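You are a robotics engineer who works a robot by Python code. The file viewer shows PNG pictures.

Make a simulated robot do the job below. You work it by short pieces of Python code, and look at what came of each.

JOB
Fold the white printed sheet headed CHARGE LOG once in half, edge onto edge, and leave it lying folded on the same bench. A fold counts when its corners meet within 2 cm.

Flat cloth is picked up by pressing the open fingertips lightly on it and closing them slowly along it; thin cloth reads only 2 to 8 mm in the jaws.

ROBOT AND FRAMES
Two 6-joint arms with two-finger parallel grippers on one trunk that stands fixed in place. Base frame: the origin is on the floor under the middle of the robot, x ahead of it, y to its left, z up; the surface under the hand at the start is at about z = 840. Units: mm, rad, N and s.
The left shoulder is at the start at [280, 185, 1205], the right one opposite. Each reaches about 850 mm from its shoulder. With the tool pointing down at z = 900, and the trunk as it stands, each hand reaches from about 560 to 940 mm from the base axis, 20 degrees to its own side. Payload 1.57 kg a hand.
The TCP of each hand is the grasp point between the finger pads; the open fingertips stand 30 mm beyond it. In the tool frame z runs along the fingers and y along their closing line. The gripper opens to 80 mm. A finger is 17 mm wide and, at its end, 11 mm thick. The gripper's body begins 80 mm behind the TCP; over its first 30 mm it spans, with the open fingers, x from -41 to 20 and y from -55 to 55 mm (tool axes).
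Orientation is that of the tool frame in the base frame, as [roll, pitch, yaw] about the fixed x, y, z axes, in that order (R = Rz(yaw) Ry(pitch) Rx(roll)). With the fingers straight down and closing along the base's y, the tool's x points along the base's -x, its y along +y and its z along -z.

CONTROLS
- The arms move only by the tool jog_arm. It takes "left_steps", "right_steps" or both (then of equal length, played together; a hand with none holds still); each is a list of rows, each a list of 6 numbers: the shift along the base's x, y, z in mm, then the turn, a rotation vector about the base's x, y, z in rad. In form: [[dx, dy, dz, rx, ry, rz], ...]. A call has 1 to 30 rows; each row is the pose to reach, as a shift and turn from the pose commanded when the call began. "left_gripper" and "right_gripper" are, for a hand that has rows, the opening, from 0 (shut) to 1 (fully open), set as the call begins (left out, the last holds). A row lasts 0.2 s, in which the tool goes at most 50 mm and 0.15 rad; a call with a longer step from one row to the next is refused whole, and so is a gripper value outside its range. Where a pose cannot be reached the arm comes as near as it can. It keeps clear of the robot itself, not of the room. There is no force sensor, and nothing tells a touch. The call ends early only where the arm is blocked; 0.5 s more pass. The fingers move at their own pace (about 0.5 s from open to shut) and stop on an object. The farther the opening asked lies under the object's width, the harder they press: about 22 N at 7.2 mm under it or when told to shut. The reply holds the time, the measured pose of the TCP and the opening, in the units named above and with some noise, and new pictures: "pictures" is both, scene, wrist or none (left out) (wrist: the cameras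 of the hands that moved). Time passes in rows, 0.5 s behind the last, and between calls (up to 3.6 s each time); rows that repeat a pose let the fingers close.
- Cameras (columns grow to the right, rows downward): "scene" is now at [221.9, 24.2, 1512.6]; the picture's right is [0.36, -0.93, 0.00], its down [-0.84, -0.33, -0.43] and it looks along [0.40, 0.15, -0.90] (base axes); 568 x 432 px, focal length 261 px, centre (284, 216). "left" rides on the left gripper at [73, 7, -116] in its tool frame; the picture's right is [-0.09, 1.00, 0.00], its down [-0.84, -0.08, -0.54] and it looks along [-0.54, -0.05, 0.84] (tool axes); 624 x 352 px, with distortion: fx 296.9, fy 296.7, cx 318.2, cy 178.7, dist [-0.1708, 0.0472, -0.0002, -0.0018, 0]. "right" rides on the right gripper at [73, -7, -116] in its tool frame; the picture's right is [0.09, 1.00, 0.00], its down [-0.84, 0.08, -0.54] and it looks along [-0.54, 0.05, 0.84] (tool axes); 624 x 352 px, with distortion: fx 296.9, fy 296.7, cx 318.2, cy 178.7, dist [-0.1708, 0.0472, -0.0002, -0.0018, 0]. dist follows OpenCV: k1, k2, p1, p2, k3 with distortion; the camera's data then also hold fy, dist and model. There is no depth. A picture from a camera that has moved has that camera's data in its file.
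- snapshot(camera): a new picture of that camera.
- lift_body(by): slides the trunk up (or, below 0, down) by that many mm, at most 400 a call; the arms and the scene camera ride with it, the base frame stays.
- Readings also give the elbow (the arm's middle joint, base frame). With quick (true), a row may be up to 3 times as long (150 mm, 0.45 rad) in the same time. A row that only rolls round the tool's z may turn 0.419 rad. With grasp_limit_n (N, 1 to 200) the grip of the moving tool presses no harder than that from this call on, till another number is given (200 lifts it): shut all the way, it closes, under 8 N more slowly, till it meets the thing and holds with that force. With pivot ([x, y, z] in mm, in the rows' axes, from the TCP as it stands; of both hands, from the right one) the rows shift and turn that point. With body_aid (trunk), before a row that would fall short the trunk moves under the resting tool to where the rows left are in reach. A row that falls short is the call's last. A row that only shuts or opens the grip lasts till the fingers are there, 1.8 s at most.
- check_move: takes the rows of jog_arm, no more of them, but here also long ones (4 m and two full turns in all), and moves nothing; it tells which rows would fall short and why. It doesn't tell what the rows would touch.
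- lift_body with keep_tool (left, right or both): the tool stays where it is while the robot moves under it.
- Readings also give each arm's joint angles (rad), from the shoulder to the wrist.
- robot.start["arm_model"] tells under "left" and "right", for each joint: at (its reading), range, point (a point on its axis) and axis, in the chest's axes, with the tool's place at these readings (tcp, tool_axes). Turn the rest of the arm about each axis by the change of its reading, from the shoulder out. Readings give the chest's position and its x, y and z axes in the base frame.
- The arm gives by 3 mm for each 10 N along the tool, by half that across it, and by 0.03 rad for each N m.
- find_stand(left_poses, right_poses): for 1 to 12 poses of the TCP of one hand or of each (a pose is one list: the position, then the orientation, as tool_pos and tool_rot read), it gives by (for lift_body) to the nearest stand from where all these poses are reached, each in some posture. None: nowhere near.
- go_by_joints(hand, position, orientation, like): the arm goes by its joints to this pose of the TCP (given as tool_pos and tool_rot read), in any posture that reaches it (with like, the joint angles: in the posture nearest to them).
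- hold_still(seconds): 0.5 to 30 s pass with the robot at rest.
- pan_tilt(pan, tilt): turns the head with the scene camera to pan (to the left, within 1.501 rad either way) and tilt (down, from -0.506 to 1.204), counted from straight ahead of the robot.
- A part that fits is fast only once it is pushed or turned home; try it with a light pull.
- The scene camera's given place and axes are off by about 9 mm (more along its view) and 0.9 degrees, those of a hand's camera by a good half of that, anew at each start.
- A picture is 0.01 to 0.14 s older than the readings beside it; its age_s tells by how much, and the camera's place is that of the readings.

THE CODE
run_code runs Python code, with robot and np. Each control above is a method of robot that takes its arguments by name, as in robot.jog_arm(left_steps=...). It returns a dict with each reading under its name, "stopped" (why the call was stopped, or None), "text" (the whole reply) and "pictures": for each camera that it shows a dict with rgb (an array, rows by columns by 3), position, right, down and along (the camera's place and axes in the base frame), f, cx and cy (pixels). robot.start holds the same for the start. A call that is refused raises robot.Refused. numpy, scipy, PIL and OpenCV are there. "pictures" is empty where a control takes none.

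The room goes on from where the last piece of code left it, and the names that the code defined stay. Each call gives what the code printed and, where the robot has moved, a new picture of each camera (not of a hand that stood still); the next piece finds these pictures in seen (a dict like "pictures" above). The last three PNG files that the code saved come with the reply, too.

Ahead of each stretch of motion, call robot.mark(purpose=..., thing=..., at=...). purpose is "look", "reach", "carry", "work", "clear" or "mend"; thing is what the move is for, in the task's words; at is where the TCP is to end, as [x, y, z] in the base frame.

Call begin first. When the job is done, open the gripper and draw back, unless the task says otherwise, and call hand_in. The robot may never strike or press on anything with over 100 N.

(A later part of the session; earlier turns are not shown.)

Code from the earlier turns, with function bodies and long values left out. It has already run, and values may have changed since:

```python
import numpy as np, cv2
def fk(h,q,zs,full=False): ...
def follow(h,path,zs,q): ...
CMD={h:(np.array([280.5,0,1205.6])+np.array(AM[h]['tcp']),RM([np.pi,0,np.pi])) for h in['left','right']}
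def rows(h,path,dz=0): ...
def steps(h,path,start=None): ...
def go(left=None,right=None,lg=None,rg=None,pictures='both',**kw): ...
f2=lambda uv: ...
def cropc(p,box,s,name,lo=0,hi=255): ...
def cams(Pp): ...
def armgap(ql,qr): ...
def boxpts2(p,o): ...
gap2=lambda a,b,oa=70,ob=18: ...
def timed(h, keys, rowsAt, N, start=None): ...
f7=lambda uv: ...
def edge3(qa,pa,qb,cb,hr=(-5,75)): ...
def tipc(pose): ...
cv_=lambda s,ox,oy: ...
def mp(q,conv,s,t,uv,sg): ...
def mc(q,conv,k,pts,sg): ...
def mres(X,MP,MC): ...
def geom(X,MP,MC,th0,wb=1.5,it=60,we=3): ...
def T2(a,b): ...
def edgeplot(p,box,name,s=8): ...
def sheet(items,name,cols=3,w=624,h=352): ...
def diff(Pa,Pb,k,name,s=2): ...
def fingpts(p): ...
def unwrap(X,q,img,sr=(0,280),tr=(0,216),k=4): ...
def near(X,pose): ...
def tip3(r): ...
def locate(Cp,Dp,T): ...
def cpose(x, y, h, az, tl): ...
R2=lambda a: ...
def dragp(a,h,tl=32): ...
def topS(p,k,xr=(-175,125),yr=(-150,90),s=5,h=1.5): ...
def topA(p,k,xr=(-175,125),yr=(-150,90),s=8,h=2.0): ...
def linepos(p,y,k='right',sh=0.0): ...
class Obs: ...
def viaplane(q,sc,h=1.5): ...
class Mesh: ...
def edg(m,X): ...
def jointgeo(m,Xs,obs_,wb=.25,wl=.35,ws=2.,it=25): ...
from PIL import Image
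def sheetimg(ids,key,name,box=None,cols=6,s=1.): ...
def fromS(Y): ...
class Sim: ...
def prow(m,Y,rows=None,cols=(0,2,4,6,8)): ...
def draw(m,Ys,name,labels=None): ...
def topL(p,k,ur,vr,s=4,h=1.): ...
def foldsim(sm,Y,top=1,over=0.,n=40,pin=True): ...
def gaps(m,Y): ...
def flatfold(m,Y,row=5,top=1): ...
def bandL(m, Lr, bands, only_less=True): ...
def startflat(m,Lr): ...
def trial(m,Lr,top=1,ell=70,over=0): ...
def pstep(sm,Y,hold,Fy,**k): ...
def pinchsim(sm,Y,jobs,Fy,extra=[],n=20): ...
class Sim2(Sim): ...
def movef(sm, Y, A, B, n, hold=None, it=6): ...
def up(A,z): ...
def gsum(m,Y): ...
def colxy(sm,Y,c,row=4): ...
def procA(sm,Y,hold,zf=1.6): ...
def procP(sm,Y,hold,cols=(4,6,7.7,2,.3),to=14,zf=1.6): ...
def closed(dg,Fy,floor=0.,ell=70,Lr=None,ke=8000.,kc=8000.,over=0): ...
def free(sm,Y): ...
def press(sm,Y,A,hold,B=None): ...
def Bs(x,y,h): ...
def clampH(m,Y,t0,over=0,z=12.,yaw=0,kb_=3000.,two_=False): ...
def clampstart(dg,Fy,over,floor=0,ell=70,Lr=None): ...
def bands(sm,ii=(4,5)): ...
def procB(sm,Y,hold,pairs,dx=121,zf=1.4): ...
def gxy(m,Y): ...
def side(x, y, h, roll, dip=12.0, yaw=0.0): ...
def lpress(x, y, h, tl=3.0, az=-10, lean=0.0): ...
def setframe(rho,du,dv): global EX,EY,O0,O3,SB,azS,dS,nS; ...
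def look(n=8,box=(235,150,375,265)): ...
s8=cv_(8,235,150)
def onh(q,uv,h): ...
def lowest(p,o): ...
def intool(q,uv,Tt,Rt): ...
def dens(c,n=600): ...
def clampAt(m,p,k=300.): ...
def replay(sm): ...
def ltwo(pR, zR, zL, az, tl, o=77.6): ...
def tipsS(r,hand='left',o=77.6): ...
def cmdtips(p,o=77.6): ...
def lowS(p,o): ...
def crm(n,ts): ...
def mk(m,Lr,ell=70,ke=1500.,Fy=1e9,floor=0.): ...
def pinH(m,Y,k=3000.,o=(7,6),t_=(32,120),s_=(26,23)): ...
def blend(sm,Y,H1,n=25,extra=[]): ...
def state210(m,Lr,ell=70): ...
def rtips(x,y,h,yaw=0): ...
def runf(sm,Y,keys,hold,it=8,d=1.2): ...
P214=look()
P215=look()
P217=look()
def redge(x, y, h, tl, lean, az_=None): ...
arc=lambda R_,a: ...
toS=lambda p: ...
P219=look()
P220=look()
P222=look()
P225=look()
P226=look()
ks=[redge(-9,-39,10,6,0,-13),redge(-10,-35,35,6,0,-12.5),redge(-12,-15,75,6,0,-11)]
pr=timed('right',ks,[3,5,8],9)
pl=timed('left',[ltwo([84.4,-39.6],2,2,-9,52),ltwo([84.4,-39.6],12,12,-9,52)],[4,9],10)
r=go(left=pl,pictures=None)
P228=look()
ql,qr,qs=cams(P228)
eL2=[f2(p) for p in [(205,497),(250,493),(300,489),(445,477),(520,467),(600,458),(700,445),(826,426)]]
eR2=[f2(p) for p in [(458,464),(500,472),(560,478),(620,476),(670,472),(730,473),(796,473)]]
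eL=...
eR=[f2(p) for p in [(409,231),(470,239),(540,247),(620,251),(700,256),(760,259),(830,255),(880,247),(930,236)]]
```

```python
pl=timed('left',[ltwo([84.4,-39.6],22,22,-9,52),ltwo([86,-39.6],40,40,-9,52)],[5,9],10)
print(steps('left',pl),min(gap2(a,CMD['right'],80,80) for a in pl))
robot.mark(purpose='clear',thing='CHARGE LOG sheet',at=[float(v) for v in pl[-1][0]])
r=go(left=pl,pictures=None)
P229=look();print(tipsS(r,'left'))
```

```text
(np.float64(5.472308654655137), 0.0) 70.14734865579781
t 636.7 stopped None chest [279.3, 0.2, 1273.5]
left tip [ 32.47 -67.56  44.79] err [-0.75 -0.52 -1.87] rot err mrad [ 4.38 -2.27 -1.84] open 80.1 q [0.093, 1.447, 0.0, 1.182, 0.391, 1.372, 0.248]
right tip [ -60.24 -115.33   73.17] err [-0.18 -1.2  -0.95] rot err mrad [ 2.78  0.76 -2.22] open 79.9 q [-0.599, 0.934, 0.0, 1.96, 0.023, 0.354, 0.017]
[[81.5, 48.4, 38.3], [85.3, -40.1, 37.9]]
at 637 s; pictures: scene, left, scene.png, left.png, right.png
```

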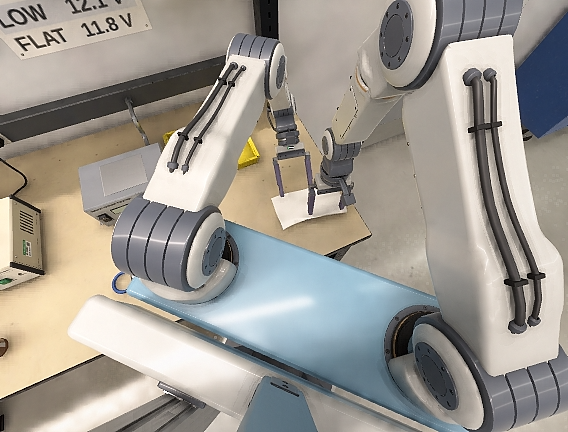

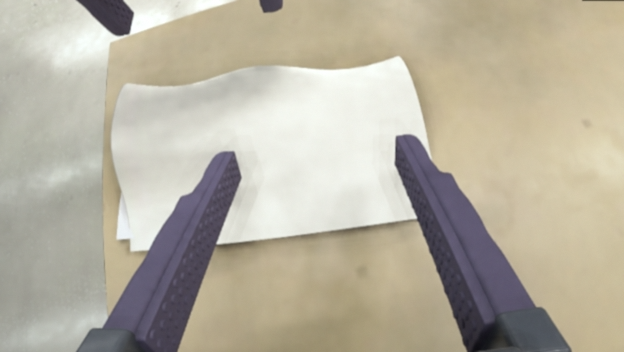

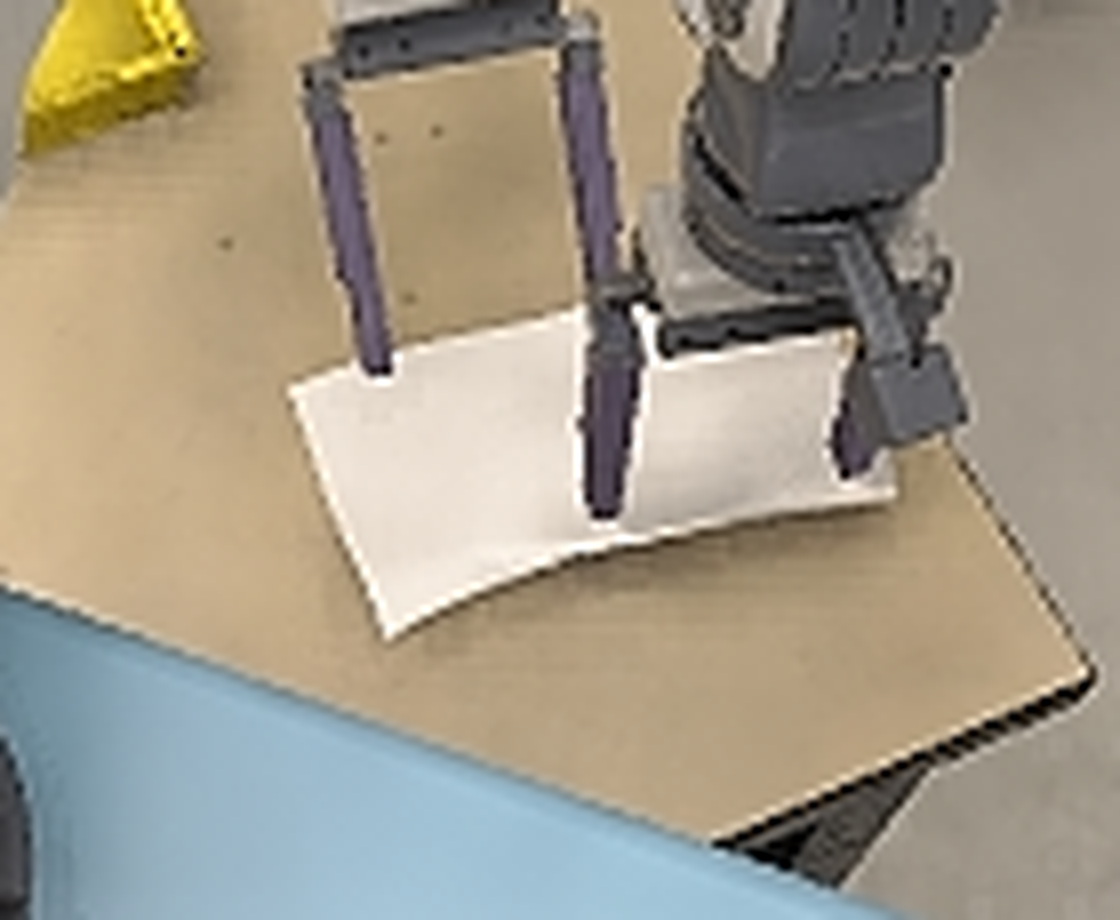

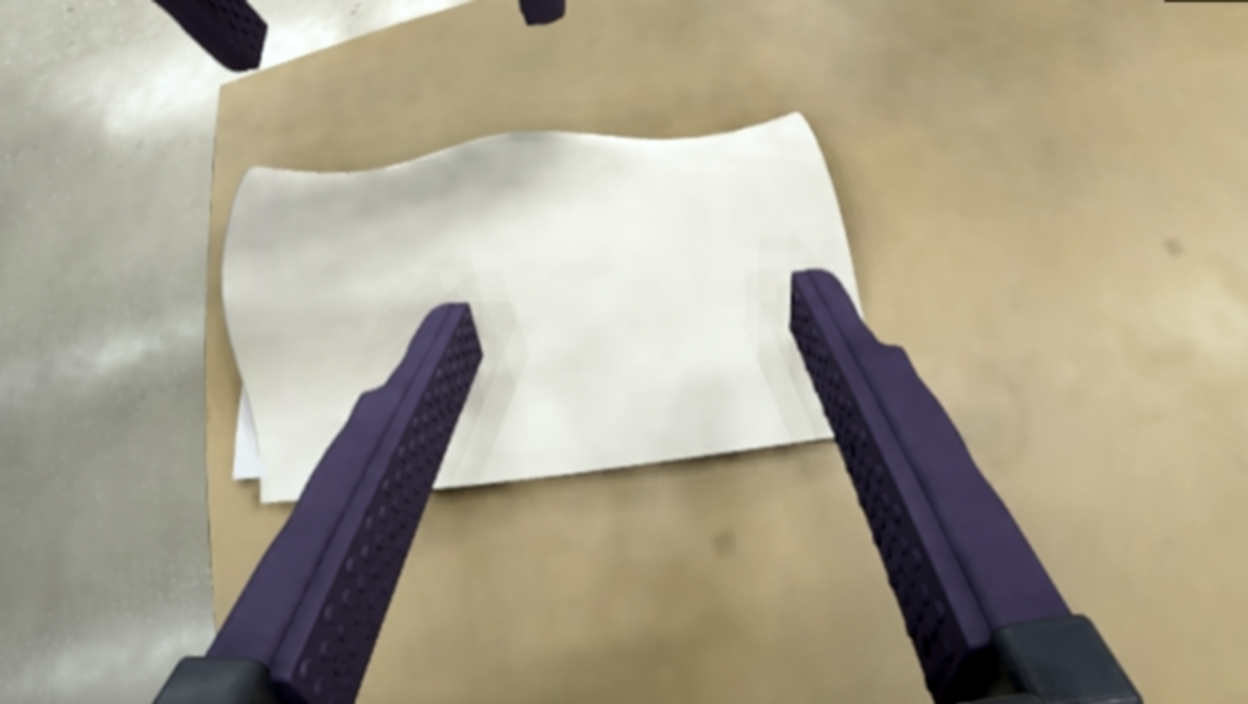

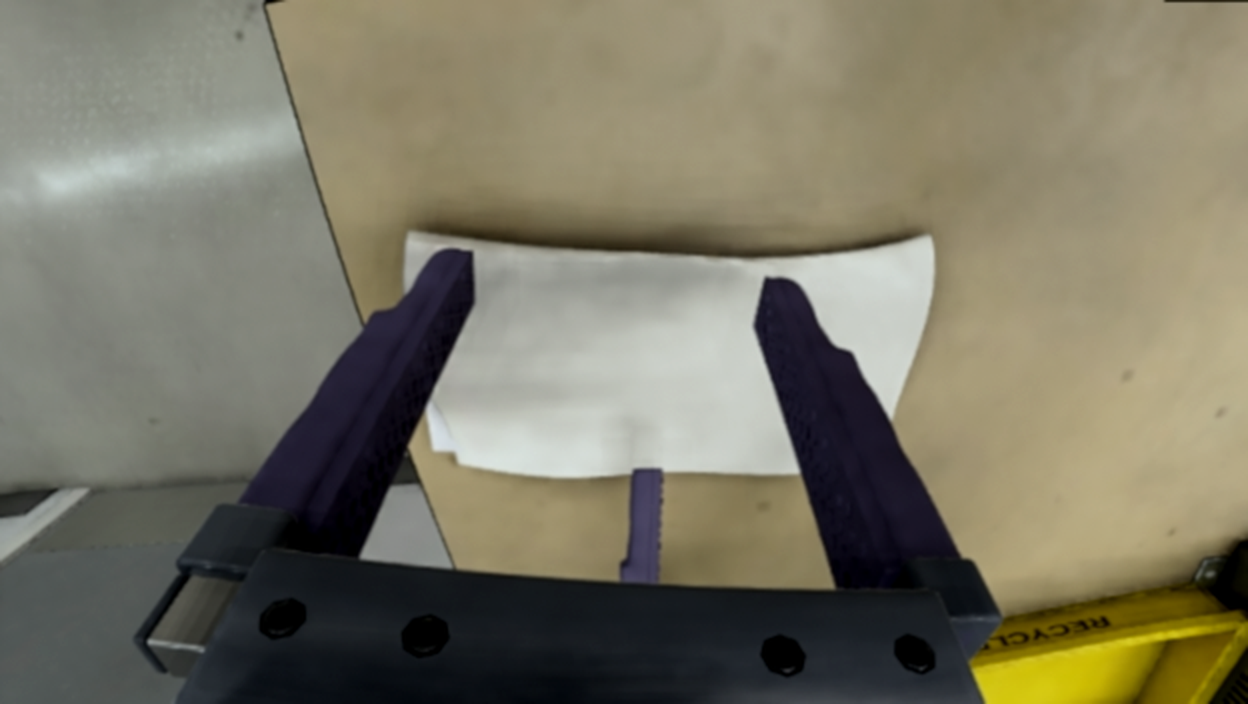

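```python
ql,qr,qs=cams(P229)
print('B',T2((ql,f2((233,479))),(qr,f2((433,450)))),'C',T2((ql,f2((261,503))),(qr,f2((458,464)))))
cropc(P229['left'],(100,180,160,260),12,'l.png',100,255)
cropc(P229['left'],(200,190,440,260),5,'l2.png',60,255)
for pr_,h,tl,a in [([150,5],55,58,-9),([170,20],60,62,-5),([190,30],60,65,0),([160,60],60,62,10),([150,90],55,65,25)]:
    p=ltwo(pr_,h,h,a,tl);c=robot.check_move(left_steps=rows('left',[p]))
    cam=p[0]+p[1]@np.array([73,7,-116.]);v=p[1].T@(Bs(100,84,3)-cam)
    vv=np.array([v@[-.09,1,0],v@[-.84,-.08,-.54],v@[-.54,-.05,.84]])
    print(pr_,tl,a,c['text'][:90],'cam',toS(cam),'px',np.round(297*vv[:2]/vv[2]+[318,179]))
cropc(P229['scene'],(60,90,380,290),3,'s.png')
```

```text
B ([115.0, -141.3, 1.3], 0.5) C ([123.2, -129.6, -0.3], 0.8)
[150, 5] 58 -9 every row is in reach cam [228.2  59.9 201.5] px [368. 137.]
[170, 20] 62 -5 left hand would fall short: row 1 (row 1: joint 5 at its end (1 is at the shoulder); short cam [254.2  81.4 200.5] px [354. 133.]
[190, 30] 65 0 left hand would fall short: row 1 (row 1: joint 5 at its end (1 is at the shoulder); short cam [275.6  99.9 195.6] px [351. 124.]
[160, 60] 62 10 every row is in reach cam [225.4 141.1 200.5] px [322. 151.]
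[150, 90] 65 25 every row is in reach cam [198.  189.5 190.6] px [297. 157.]
at 637 s; pictures: scene, l.png, l2.png, s.png
```

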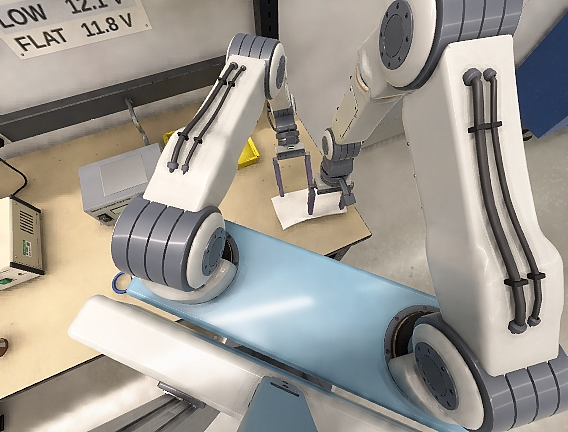

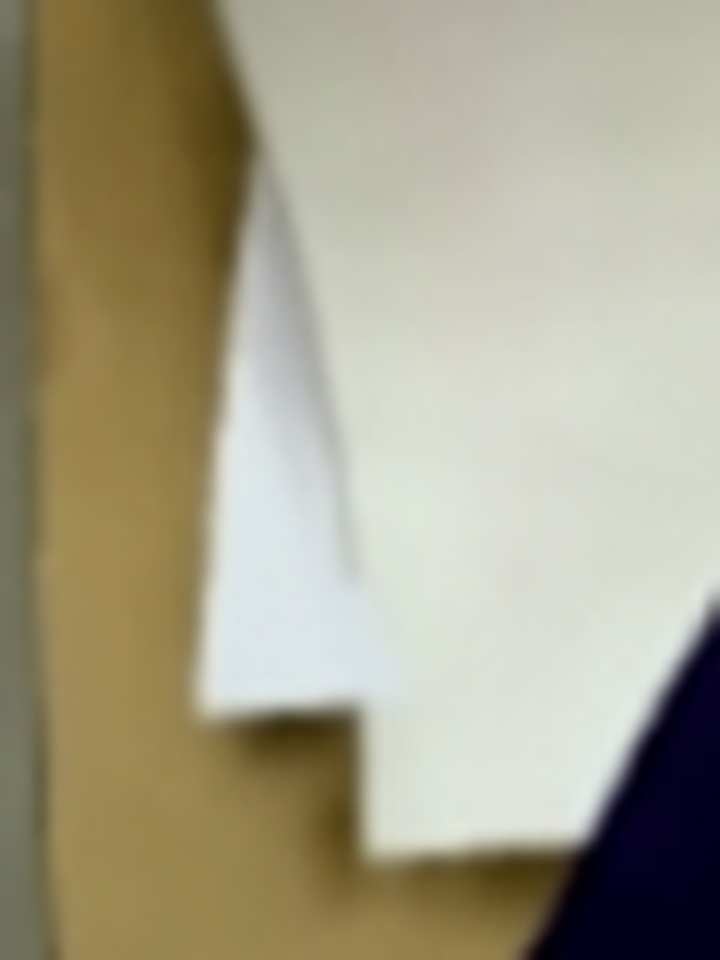

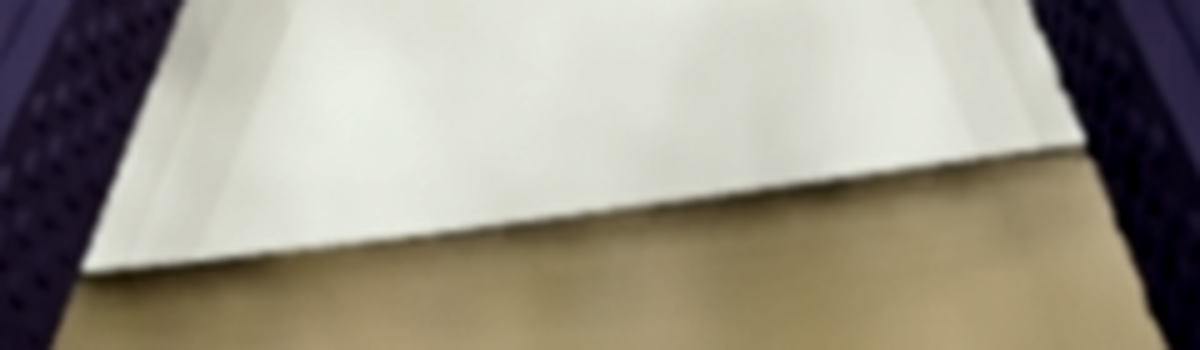

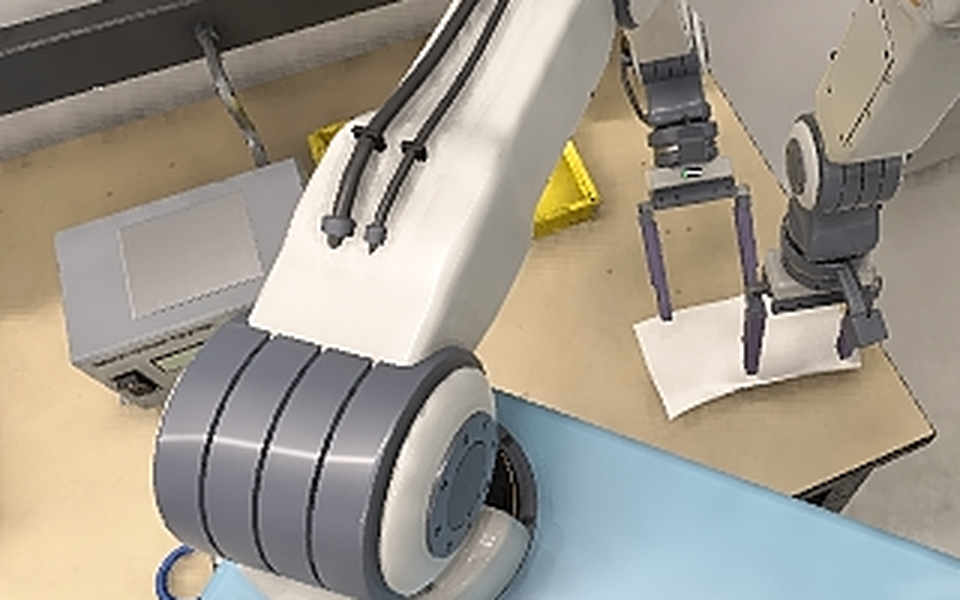

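```python
from scipy.ndimage import map_coordinates, gaussian_filter1d
def trace(p,a,b,n=None,w=3.,ch=2):
    # bright-to-dark edge (going down the picture) between pixel a and b
    im=p['rgb'][...,ch].astype(float);out=[]
    for u in np.arange(np.ceil(a[0]),b[0]+.01,1.):
        v0=a[1]+(b[1]-a[1])*(u-a[0])/(b[0]-a[0]);vs=v0+np.arange(-w,w+.01,.1)
        g=map_coordinates(im,[vs,np.full_like(vs,u)],order=3,mode='nearest');d=-np.gradient(gaussian_filter1d(g,3));k=d.argmax()
        ww=np.maximum(d-.5*d[k],0);out.append((u,(ww*vs).sum()/ww.sum()))
    return np.array(out)
def dirn(q,tr,h=1):
    X=np.array([onh(q,uv,h) for uv in tr]);c=np.polyfit(X[:,1],X[:,0],1);return round(-np.degrees(np.arctan(c[0])),2),np.round(X[0],1),np.round(X[-1],1),round(np.std(X[:,0]-np.polyval(c,X[:,1])),2)
for nm,Pn,a,b in [('219',P219,(160,479),(312,468)),('219b',P219,(456,449),(478,446)),('220',P220,(150,484),(310,470)),('220b',P220,(456,450),(485,447)),('222',P222,(165,484),(305,470)),('225',P225,(150,482),(305,472)),('226',P226,(158,487),(300,474)),('228',P228,(179,470),(199,468)),('229',P229,(238,479),(255,478))]:
    q=cams(Pn)[0];print(nm,dirn(q,trace(Pn['left'],f2(a),f2(b))))
q=cams(P229)[1];print('229 right',dirn(q,trace(P229['right'],f2((437,451)),f2((451,451)))))
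q=cams(P228)[1];print('228 right',dirn(q,trace(P228['right'],f2((437,451)),f2((451,451)))))
ql,qr,qs=cams(P229)
print('top',dirn(ql,trace(P229['left'],f2((266,503)),f2((292,502))),2),dirn(ql,trace(P229['left'],f2((440,489)),f2((640,465))),7),dirn(ql,trace(P229['left'],f2((640,465)),f2((826,439))),7))
# tray
q1=cams(P214)[1];q2=cams(P217)[1]
print('tray',T2((q1,f2((1206,548))),(cams(P215)[1],f2((1238,522)))),T2((q2,f2((760,530))),(qs,s8((197,45)))),T2((q2,f2((760,530))),(cams(P215)[1],f2((752,578)))))
```

```text
219 (np.float64(4.91), array([ 116.3, -136.2,    1. ]), array([111.8, -84.5,   1. ]), np.float64(0.06))
219b (np.float64(13.08), array([107.7, -41.7,   1. ]), array([106.3, -36.3,   1. ]), np.float64(0.19))
220 (np.float64(5.13), array([ 117.8, -139.9,    1. ]), array([113. , -85.1,   1. ]), np.float64(0.07))
220b (np.float64(6.62), array([108.5, -41.8,   1. ]), array([107.7, -34.2,   1. ]), np.float64(0.06))
222 (np.float64(5.48), array([ 118.7, -133.7,    1. ]), array([114.3, -86.4,   1. ]), np.float64(0.06))
225 (np.float64(4.48), array([ 119.1, -141.2,    1. ]), array([114.9, -87.8,   1. ]), np.float64(0.09))
226 (np.float64(5.28), array([ 120.1, -137.8,    1. ]), array([115.6, -89.5,   1. ]), np.float64(0.08))
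228 (np.float64(3.01), array([ 112.4, -138. ,    1. ]), array([ 112. , -131.1,    1. ]), np.float64(0.04))
229 (np.float64(3.84), array([ 114.7, -138.5,    1. ]), array([ 114.2, -131.8,    1. ]), np.float64(0.04))
229 right (np.float64(3.92), array([ 115.9, -139.1,    1. ]), array([ 115.5, -133.2,    1. ]), np.float64(0.03))
228 right (np.float64(3.31), array([ 115.6, -139.1,    1. ]), array([ 115.3, -133.2,    1. ]), np.float64(0.03))
top (np.float64(4.01), array([ 122.8, -124.7,    2. ]), array([ 122.1, -115.2,    2. ]), np.float64(0.03)) (np.float64(5.6), array([118.3, -58.6,   7. ]), array([112.2,   3.4,   7. ]), np.float64(0.06)) (np.float64(5.64), array([112.2,   4. ,   7. ]), array([106.6,  60. ,   7. ]), np.float64(0.05))
tray ([208.5, 390.8, 14.7], 0.1) ([265.4, 96.7, 16.0], 0.9) ([450.8, 144.8, -105.7], 4.2)
at 637 s; pictures: none, as the robot has not moved
```

```python
for p in [(262,80),(215,92),(170,108),(268,100)]: print('bench back',p,onh(qs,p,0))
print('tray rim',[np.round(onh(qs,s8((197,45)),h)).tolist() for h in (20,40,60)])
kl=[ltwo([115,-5],58,58,-3,55),ltwo([152,45],68,68,10,60)]
kr=[redge(-25,-45,120,8,0,-11),redge(-35,-90,160,10,0,-11)]
pl=timed('left',kl,[3,7],8);pr=timed('right',kr,[3,7],8)
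print(steps('left',pl),steps('right',pr),min(gap2(a,b,80,80) for a,b in zip(pl,pr)))
fl=follow('left',pl,1273.5,np.array(r['left_joint angles']));fr=follow('right',pr,1273.5,np.array(r['right_joint angles']))
for (a,ea),(b,eb),p in zip(fl,fr,pl):
    print(np.round(a,2),round(ea,2),np.round(b,2),round(eb,2),round(armgap(a,b)),'wrist',[toS(x).tolist() for x in fk('left',a,1273.5,True)[2][-3:-1]],'low',round(min(toS(x)[2] for x in boxpts2(p,80) if toS(x)[0]>200),0))
print(robot.check_move(left_steps=rows('left',pl),right_steps=rows('right',pr))['text'])
```

```text
bench back (262, 80) [659.   28.5   0. ]
bench back (215, 92) [621.6 225.3   0. ]
bench back (170, 108) [563.3 403.2   0. ]
bench back (268, 100) [540.7  22.1   0. ]
tray rim [[263.0, 96.0, 20.0], [247.0, 97.0, 40.0], [231.0, 98.0, 60.0]]
(np.float64(16.33005123795491), 0.07049258278829826) (np.float64(19.588304357105653), 0.012543802901192858) 86.78927722170133
[0.14 1.44 0.   1.18 0.39 1.4  0.24] 0.0 [-0.58  0.88  0.    1.99  0.    0.39  0.01] 0.0 211 wrist [[199.8, 70.5, 379.4], [290.4, 30.6, 207.7]] low 88.0
[0.18 1.43 0.   1.18 0.39 1.43 0.24] 0.0 [-0.55  0.84  0.    2.01 -0.    0.43 -0.01] 0.0 231 wrist [[206.9, 85.9, 381.1], [300.6, 49.2, 210.4]] low 92.0
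[0.22 1.43 0.   1.17 0.39 1.45 0.24] 0.0 [-0.53  0.8   0.    2.02 -0.01  0.46 -0.03] 0.0 251 wrist [[213.5, 102.4, 381.0], [310.1, 69.4, 211.2]] low 94.0
[0.27 1.44 0.   1.15 0.4  1.48 0.24] 0.0 [-0.5   0.77  0.    2.03 -0.02  0.49 -0.05] 0.0 272 wrist [[219.6, 120.0, 379.7], [318.7, 91.1, 210.5]] low 96.0
[0.31 1.45 0.   1.14 0.41 1.5  0.25] 0.0 [-0.47  0.74  0.    2.03 -0.03  0.53 -0.07] 0.0 295 wrist [[225.0, 138.9, 377.8], [326.2, 114.5, 209.2]] low 96.0
[0.36 1.46 0.   1.13 0.42 1.53 0.25] 0.0 [-0.44  0.72  0.    2.03 -0.04  0.56 -0.09] 0.0 318 wrist [[229.6, 158.9, 375.0], [332.4, 139.5, 206.7]] low 96.0
[0.42 1.47 0.   1.11 0.44 1.55 0.26] 0.0 [-0.41  0.7   0.    2.03 -0.05  0.59 -0.11] 0.0 341 wrist [[233.1, 180.0, 370.9], [337.1, 166.0, 202.8]] low 94.0
[0.42 1.47 0.   1.11 0.44 1.55 0.26] 0.0 [-0.41  0.7   0.    2.03 -0.05  0.59 -0.11] 0.0 341 wrist [[233.1, 180.0, 370.9], [337.1, 166.0, 202.8]] low 94.0
every row is in reach
at 637 s; pictures: scene
```

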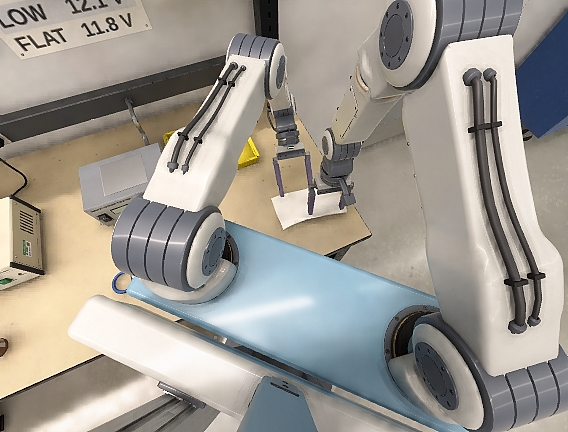

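```python
robot.mark(purpose='clear',thing='CHARGE LOG sheet',at=[float(v) for v in pl[-1][0]])
r=go(left=pl,right=pr,lg=1.0,rg=1.0,pictures=None)
P230=look(12)
```

```text
t 638.7 stopped None chest [279.3, 0.1, 1273.5]
left tip [100.58   0.8   73.87] err [-0.57 -0.26 -1.46] rot err mrad [ 5.43 -0.26 -8.64] open 80.1 q [0.41, 1.478, 0.0, 1.101, 0.435, 1.55, 0.269]
right tip [ -96.82 -183.58  161.34] err [ 0.8  -0.65  2.83] rot err mrad [ 2.99 -3.17 -3.57] open 79.9 q [-0.405, 0.698, 0.0, 2.025, -0.04, 0.59, -0.12]
at 639 s; pictures: scene, right, left, scene.png, left.png, right.png
```

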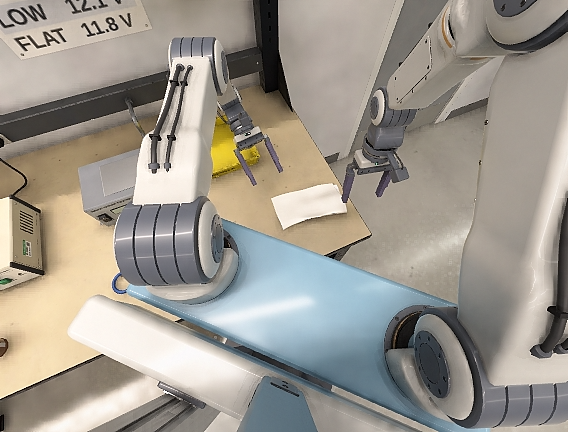

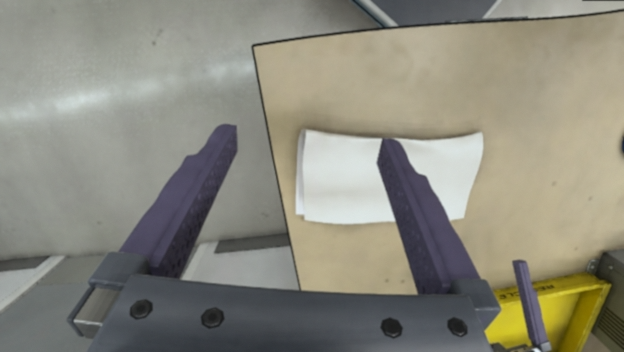

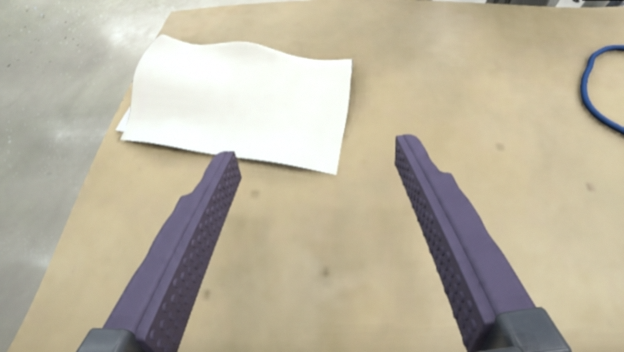

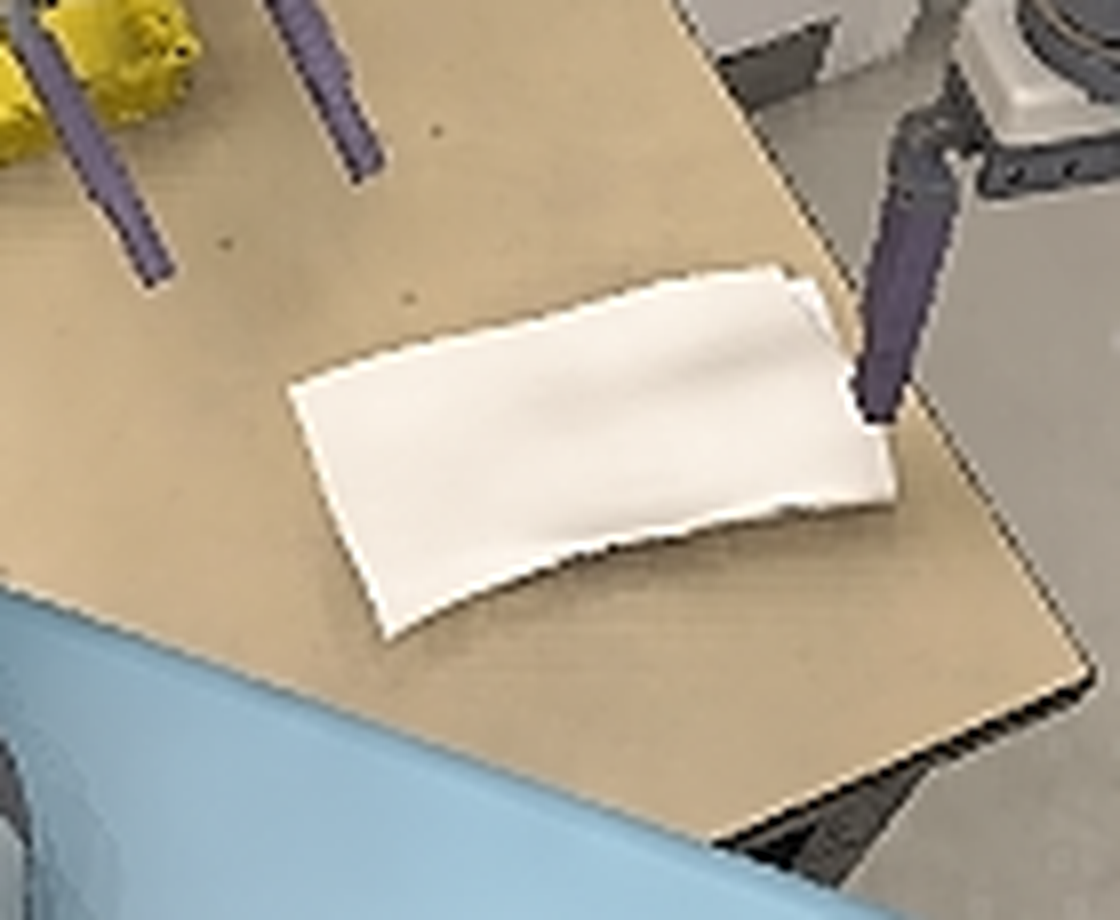

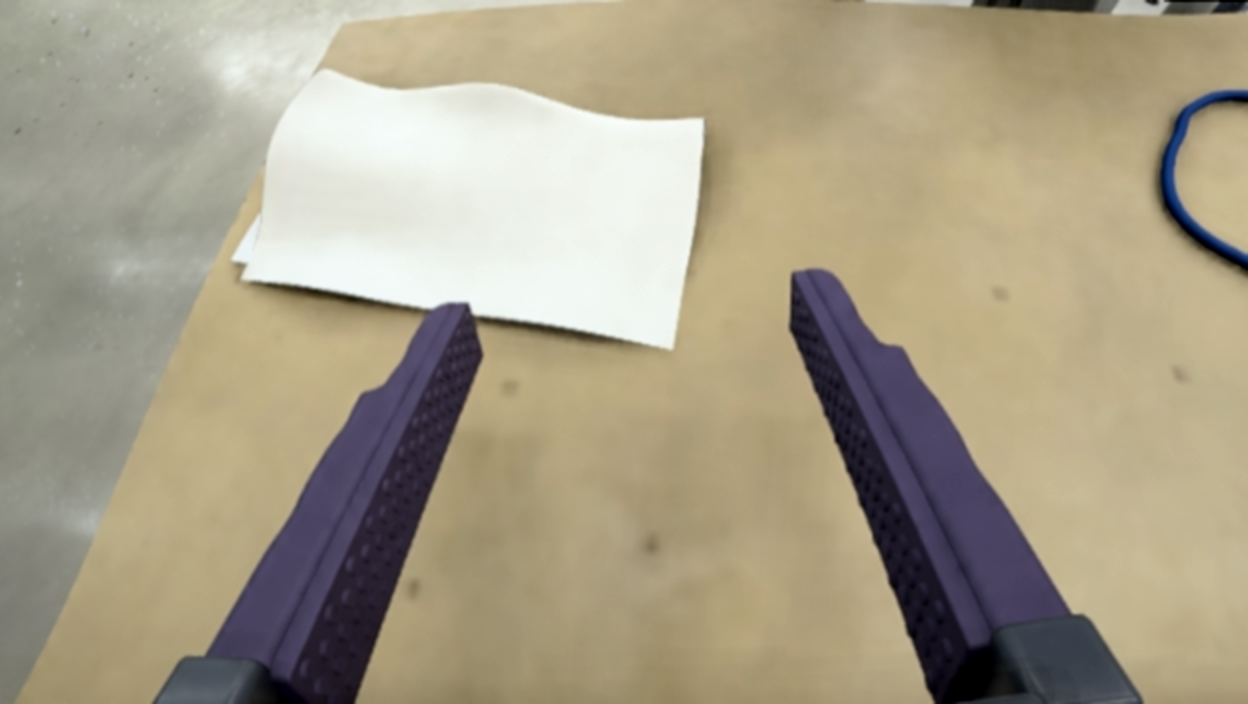

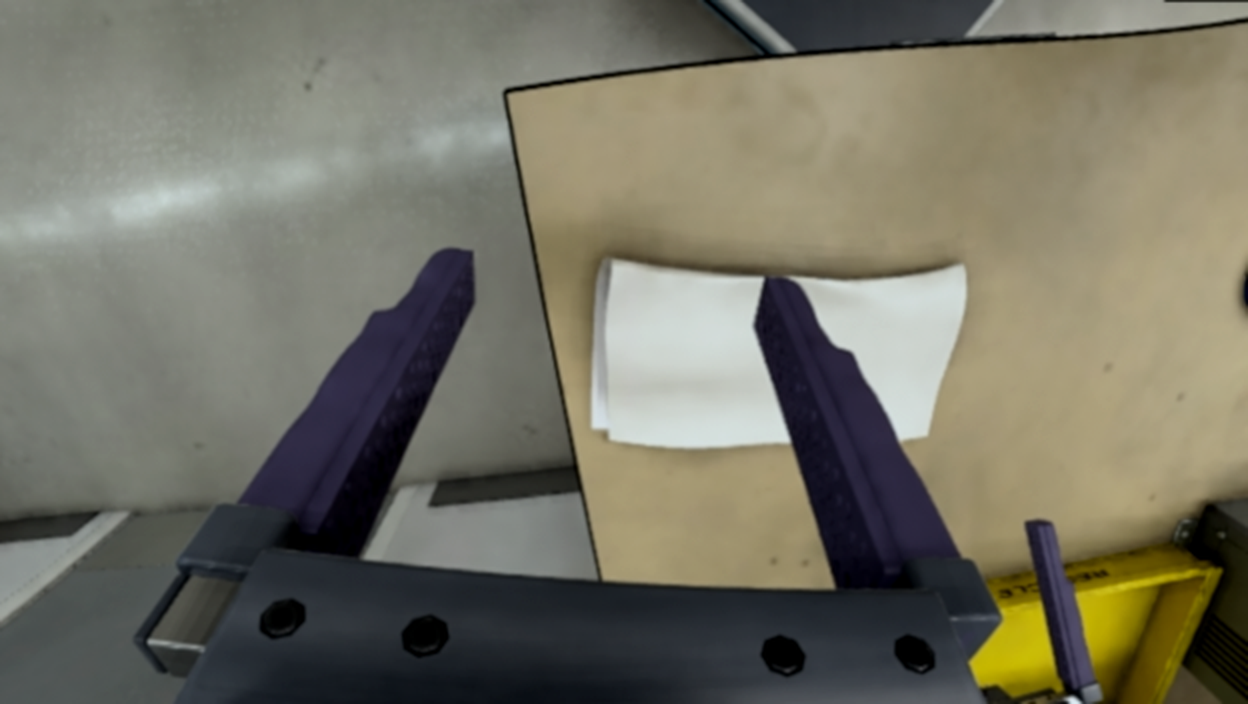

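```python
ql,qr,qs=cams(P230)
B_=T2((ql,f2((232,260))),(qr,f2((591,429))));C_=T2((ql,f2((241,279))),(qr,f2((609,440))));D_=T2((ql,f2((673,350))),(qr,f2((928,436))))
print('B',B_,'C',C_,'D',D_,'D l-s',T2((ql,f2((673,350))),(qs,s8((288,386)))))
print('C-B',np.round(np.array(C_[0])-B_[0],1),np.linalg.norm(np.array(C_[0])-B_[0]),'|CD|',np.linalg.norm(np.array(C_[0])-D_[0]))
print('bottom dir',dirn(qr,trace(P230['right'],f2((595,429)),f2((604,430)))))
eL2=[f2(p) for p in [(241,279),(300,287),(360,297),(420,308),(480,317),(540,324),(600,335),(640,343),(673,350)]]
eR2=[f2(p) for p in [(609,440),(650,446),(700,448),(750,445),(790,443),(850,441),(900,440),(928,436)]]
for p,o in zip(eL2,edge3(ql,eL2,qr,dens(eR2),hr=(-8,80))): print('far',np.round(p),o)
cropc(P230['left'],(230,110,360,190),9,'l.png',30,255)
cropc(P230['left'],(105,100,235,170),9,'l2.png',30,255)
cropc(P230['right'],(285,120,495,235),6,'r.png',60,235)
```

```text
B ([113.7, -141.0, 0.5], 0.9) C ([121.6, -129.2, -0.9], 0.8) D ([103.1, 83.7, -1.2], 1.2) D l-s ([102.6, 84.1, -0.6], 0.6)
C-B [ 7.9 11.8 -1.4] 14.269197594819413 |CD| 213.70248009791553
bottom dir (np.float64(1.86), array([ 113.7, -138.1,    1. ]), array([ 113.6, -134.4,    1. ]), np.float64(0.02))
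far [120. 139.] [[121.8, -126.5, 0.5]]
far [150. 143.] [[119.9, -84.5, 5.8]]
far [180. 148.] [[116.8, -52.0, 4.9]]
far [210. 154.] [[113.9, -22.6, 3.3]]
far [240. 158.] [[110.9, 5.2, 3.0]]
far [270. 162.] [[107.8, 31.3, 3.8]]
far [300. 167.] [[105.8, 56.1, 3.3]]
far [320. 171.] [[104.1, 71.9, 1.6]]
far [336. 175.] []
at 639 s; pictures: l.png, l2.png, r.png
```

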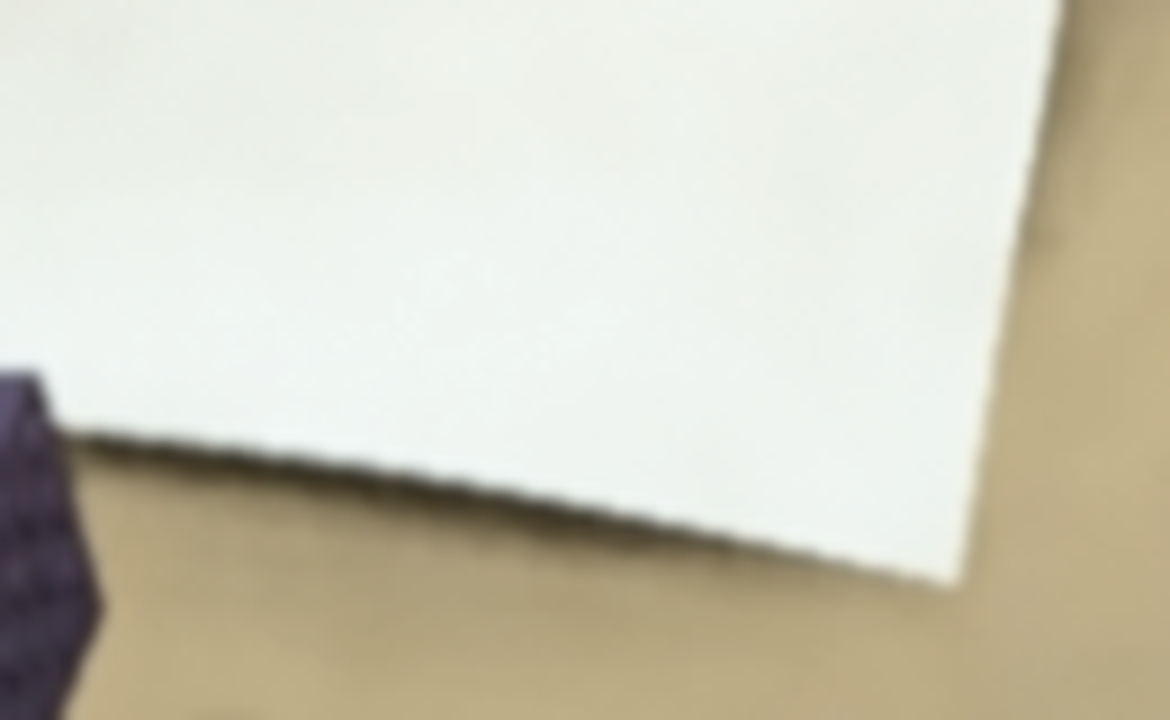

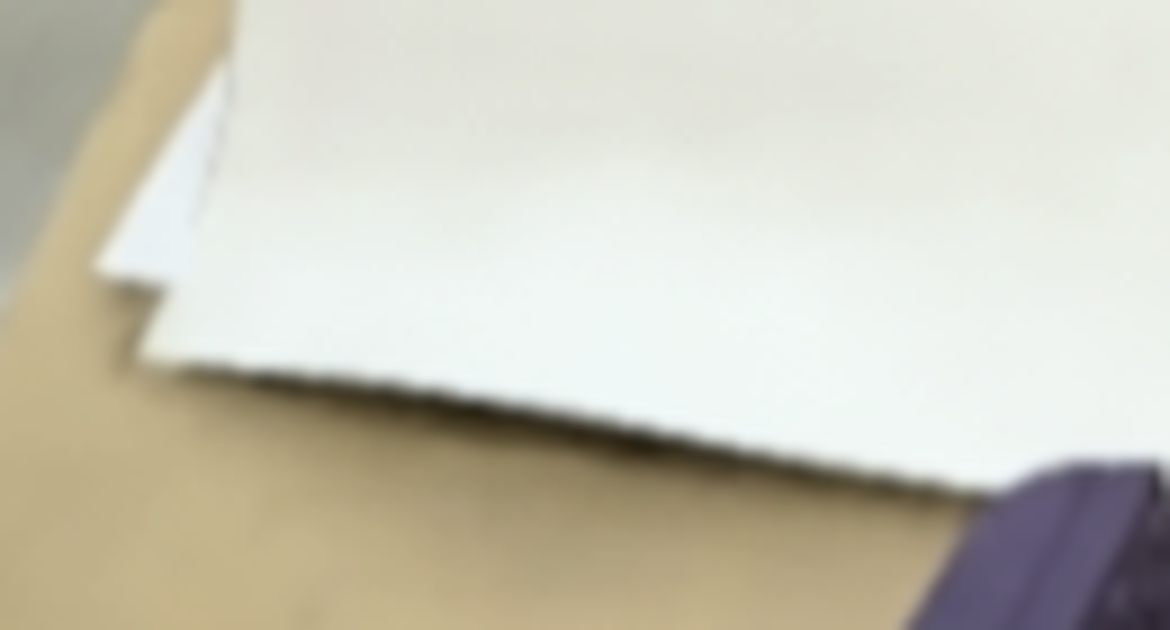

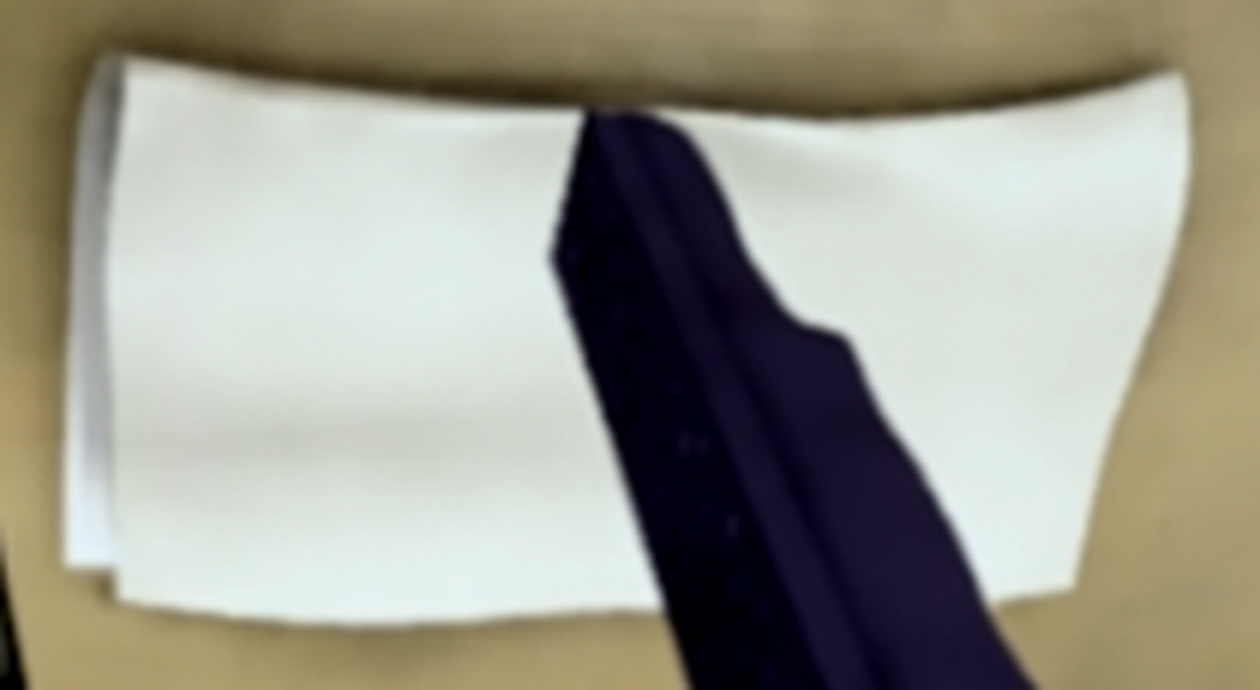

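```python
r=robot.hold_still(seconds=10)
P231=look(12)
for nm,Pn in (('before',P230),('after',P231)):
    q=cams(Pn)
    print(nm,dirn(q[0],trace(Pn['left'],f2((500,319)),f2((660,347))),2),dirn(q[0],trace(Pn['left'],f2((256,281)),f2((410,306))),4))
def corner(p,uv):
    import cv2
    g=p['rgb'][...,2].astype(np.float32);c=np.array([[uv]],np.float32)
    return cv2.cornerSubPix(g,c,(2,2),(-1,-1),(3,40,.001))[0,0]
for nm,k,uv in (('B','right',(591,429)),('C','right',(609,440)),('D','right',(928,436)),('B','left',(232,260)),('C','left',(241,279)),('D','left',(673,350))):
    print(nm,k,np.round(corner(P230[k],f2(uv)),2),np.round(corner(P231[k],f2(uv)),2))
print(r['left_opening'],r['right_opening'])
a=Image.fromarray(np.asarray(robot.start['pictures']['scene']['rgb']).astype(np.uint8));b=Image.fromarray(np.asarray(P231['scene']['rgb']).astype(np.uint8))
im=Image.new('RGB',(a.width*2,a.height));im.paste(a,(0,0));im.paste(b,(a.width,0));im.resize((im.width*3//2,im.height*3//2),Image.LANCZOS).save('cmp.png')
```

```text
before (np.float64(3.98), array([108.6,  13.3,   2. ]), array([103.8,  79.3,   2. ]), np.float64(0.29)) (np.float64(4.62), array([ 121.8, -112.7,    4. ]), array([114.4, -27.9,   4. ]), np.float64(0.35))
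after (np.float64(3.95), array([108.6,  13.2,   2. ]), array([104. ,  79.4,   2. ]), np.float64(0.28)) (np.float64(4.61), array([ 121.8, -112.8,    4. ]), array([114.4, -28. ,   4. ]), np.float64(0.35))
B right [295.59 213.69] [295.4  214.25]
C right [303.99 218.53] [303.86 218.42]
D right [463.26 217.37] [463.15 217.92]
B left [116.93 130.45] [115.73 129.98]
C left [120.06 138.68] [120.17 138.92]
D left [335.39 174.52] [335.3  173.96]
80.1 79.9
at 649 s; pictures: scene, left.png, right.png, cmp.png
```

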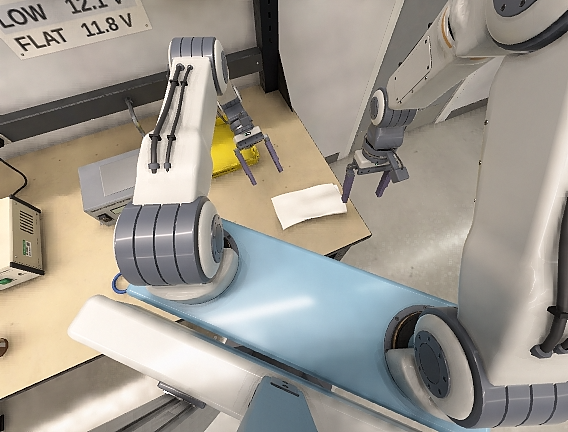

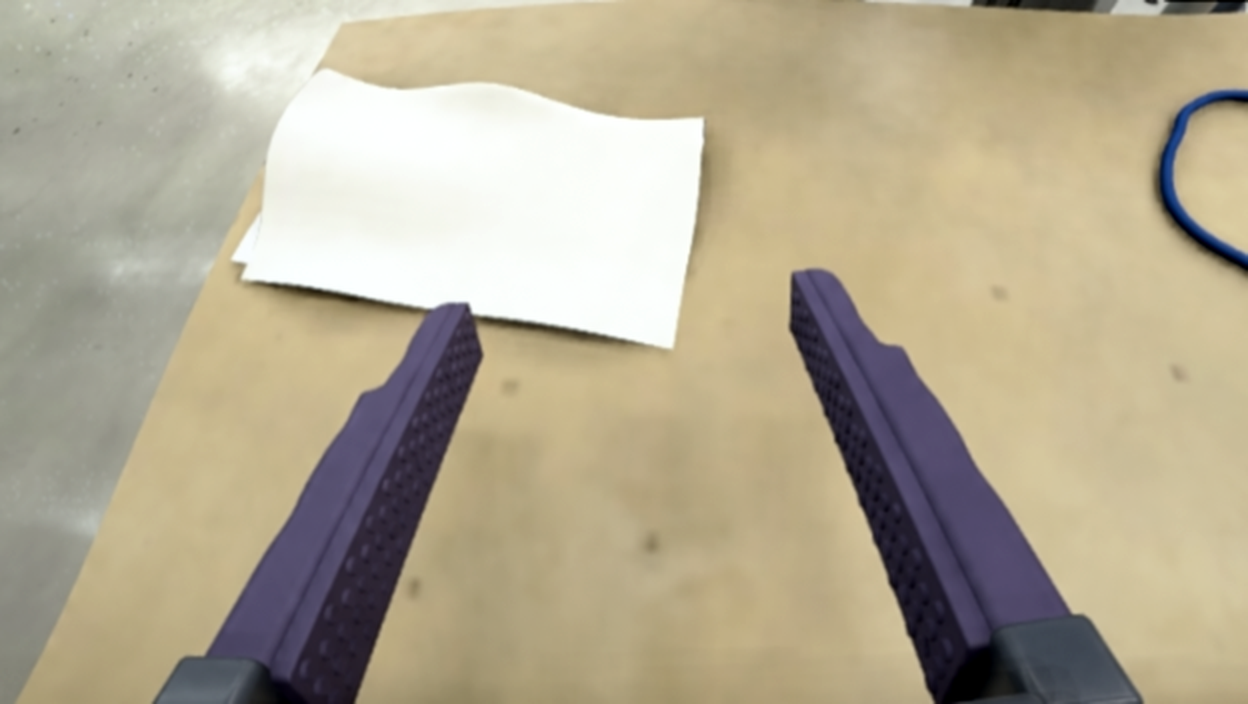

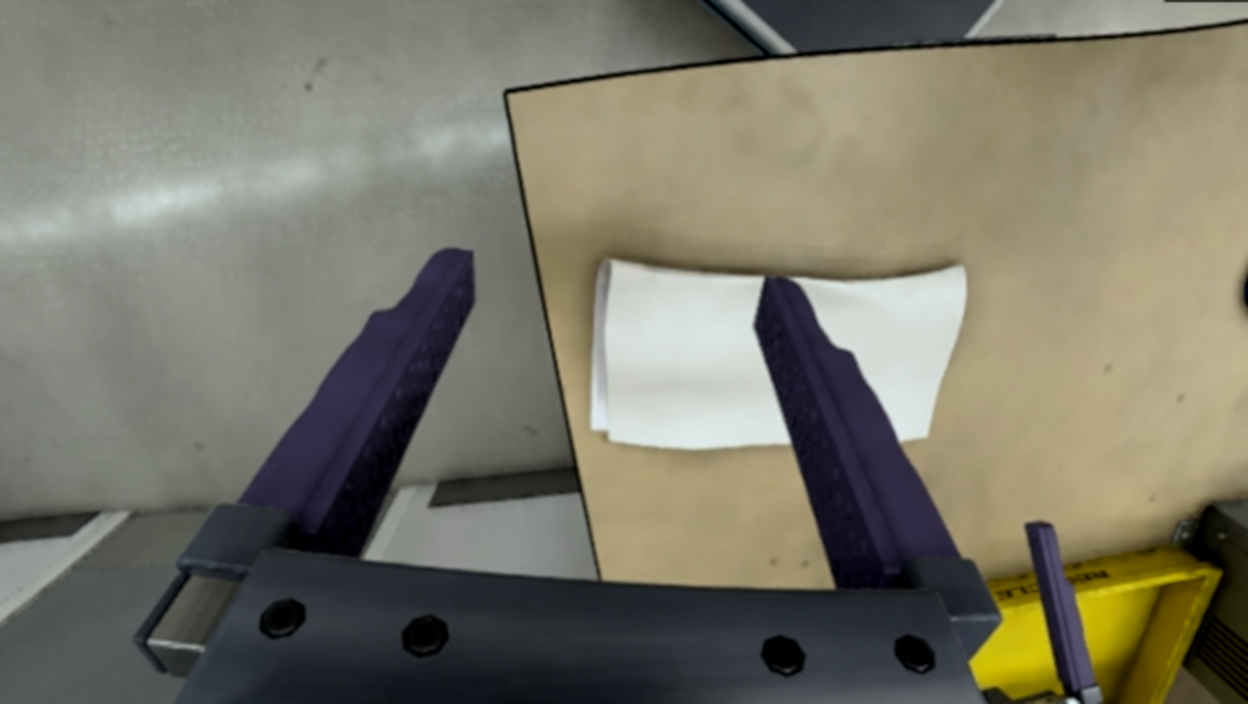

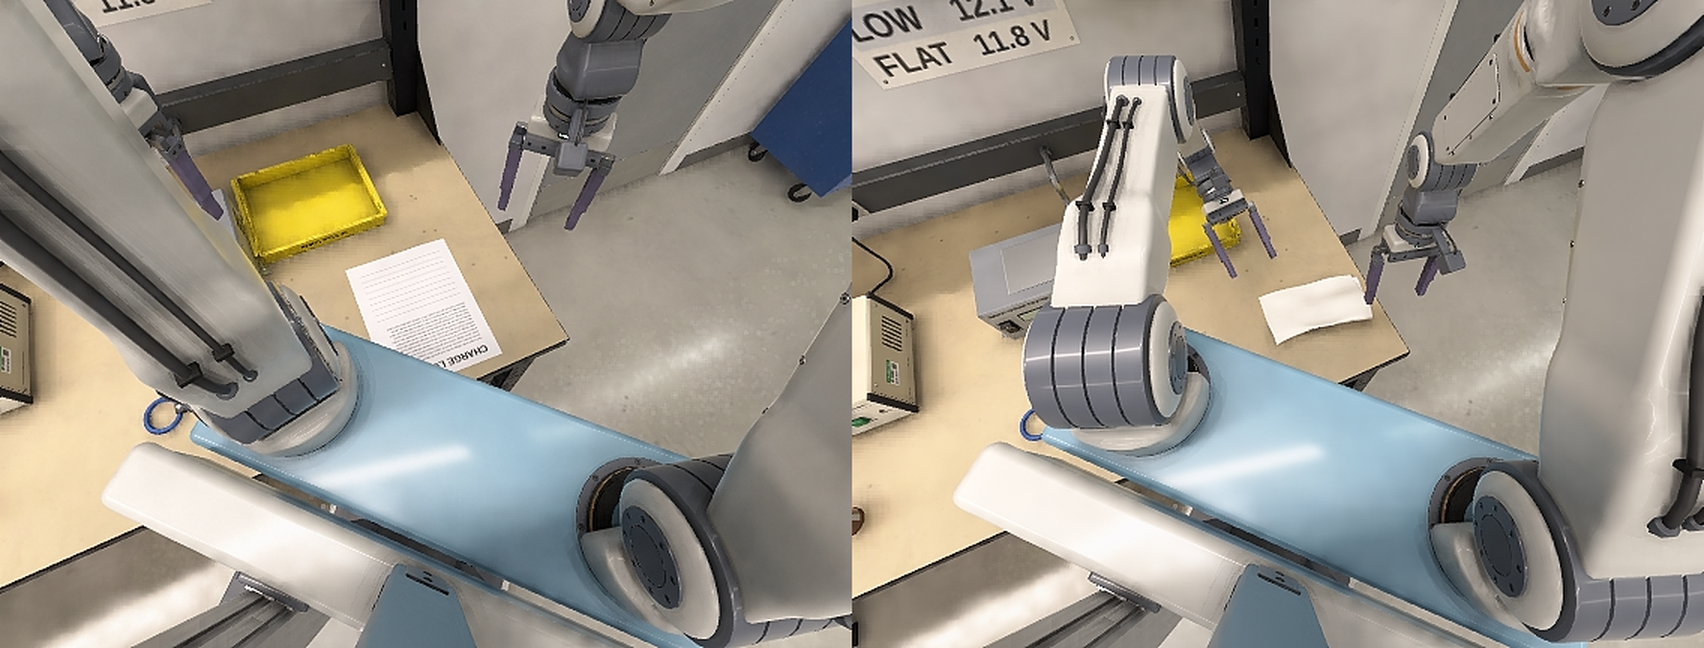

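Request:
hand_in()

```text
Handed in.
```

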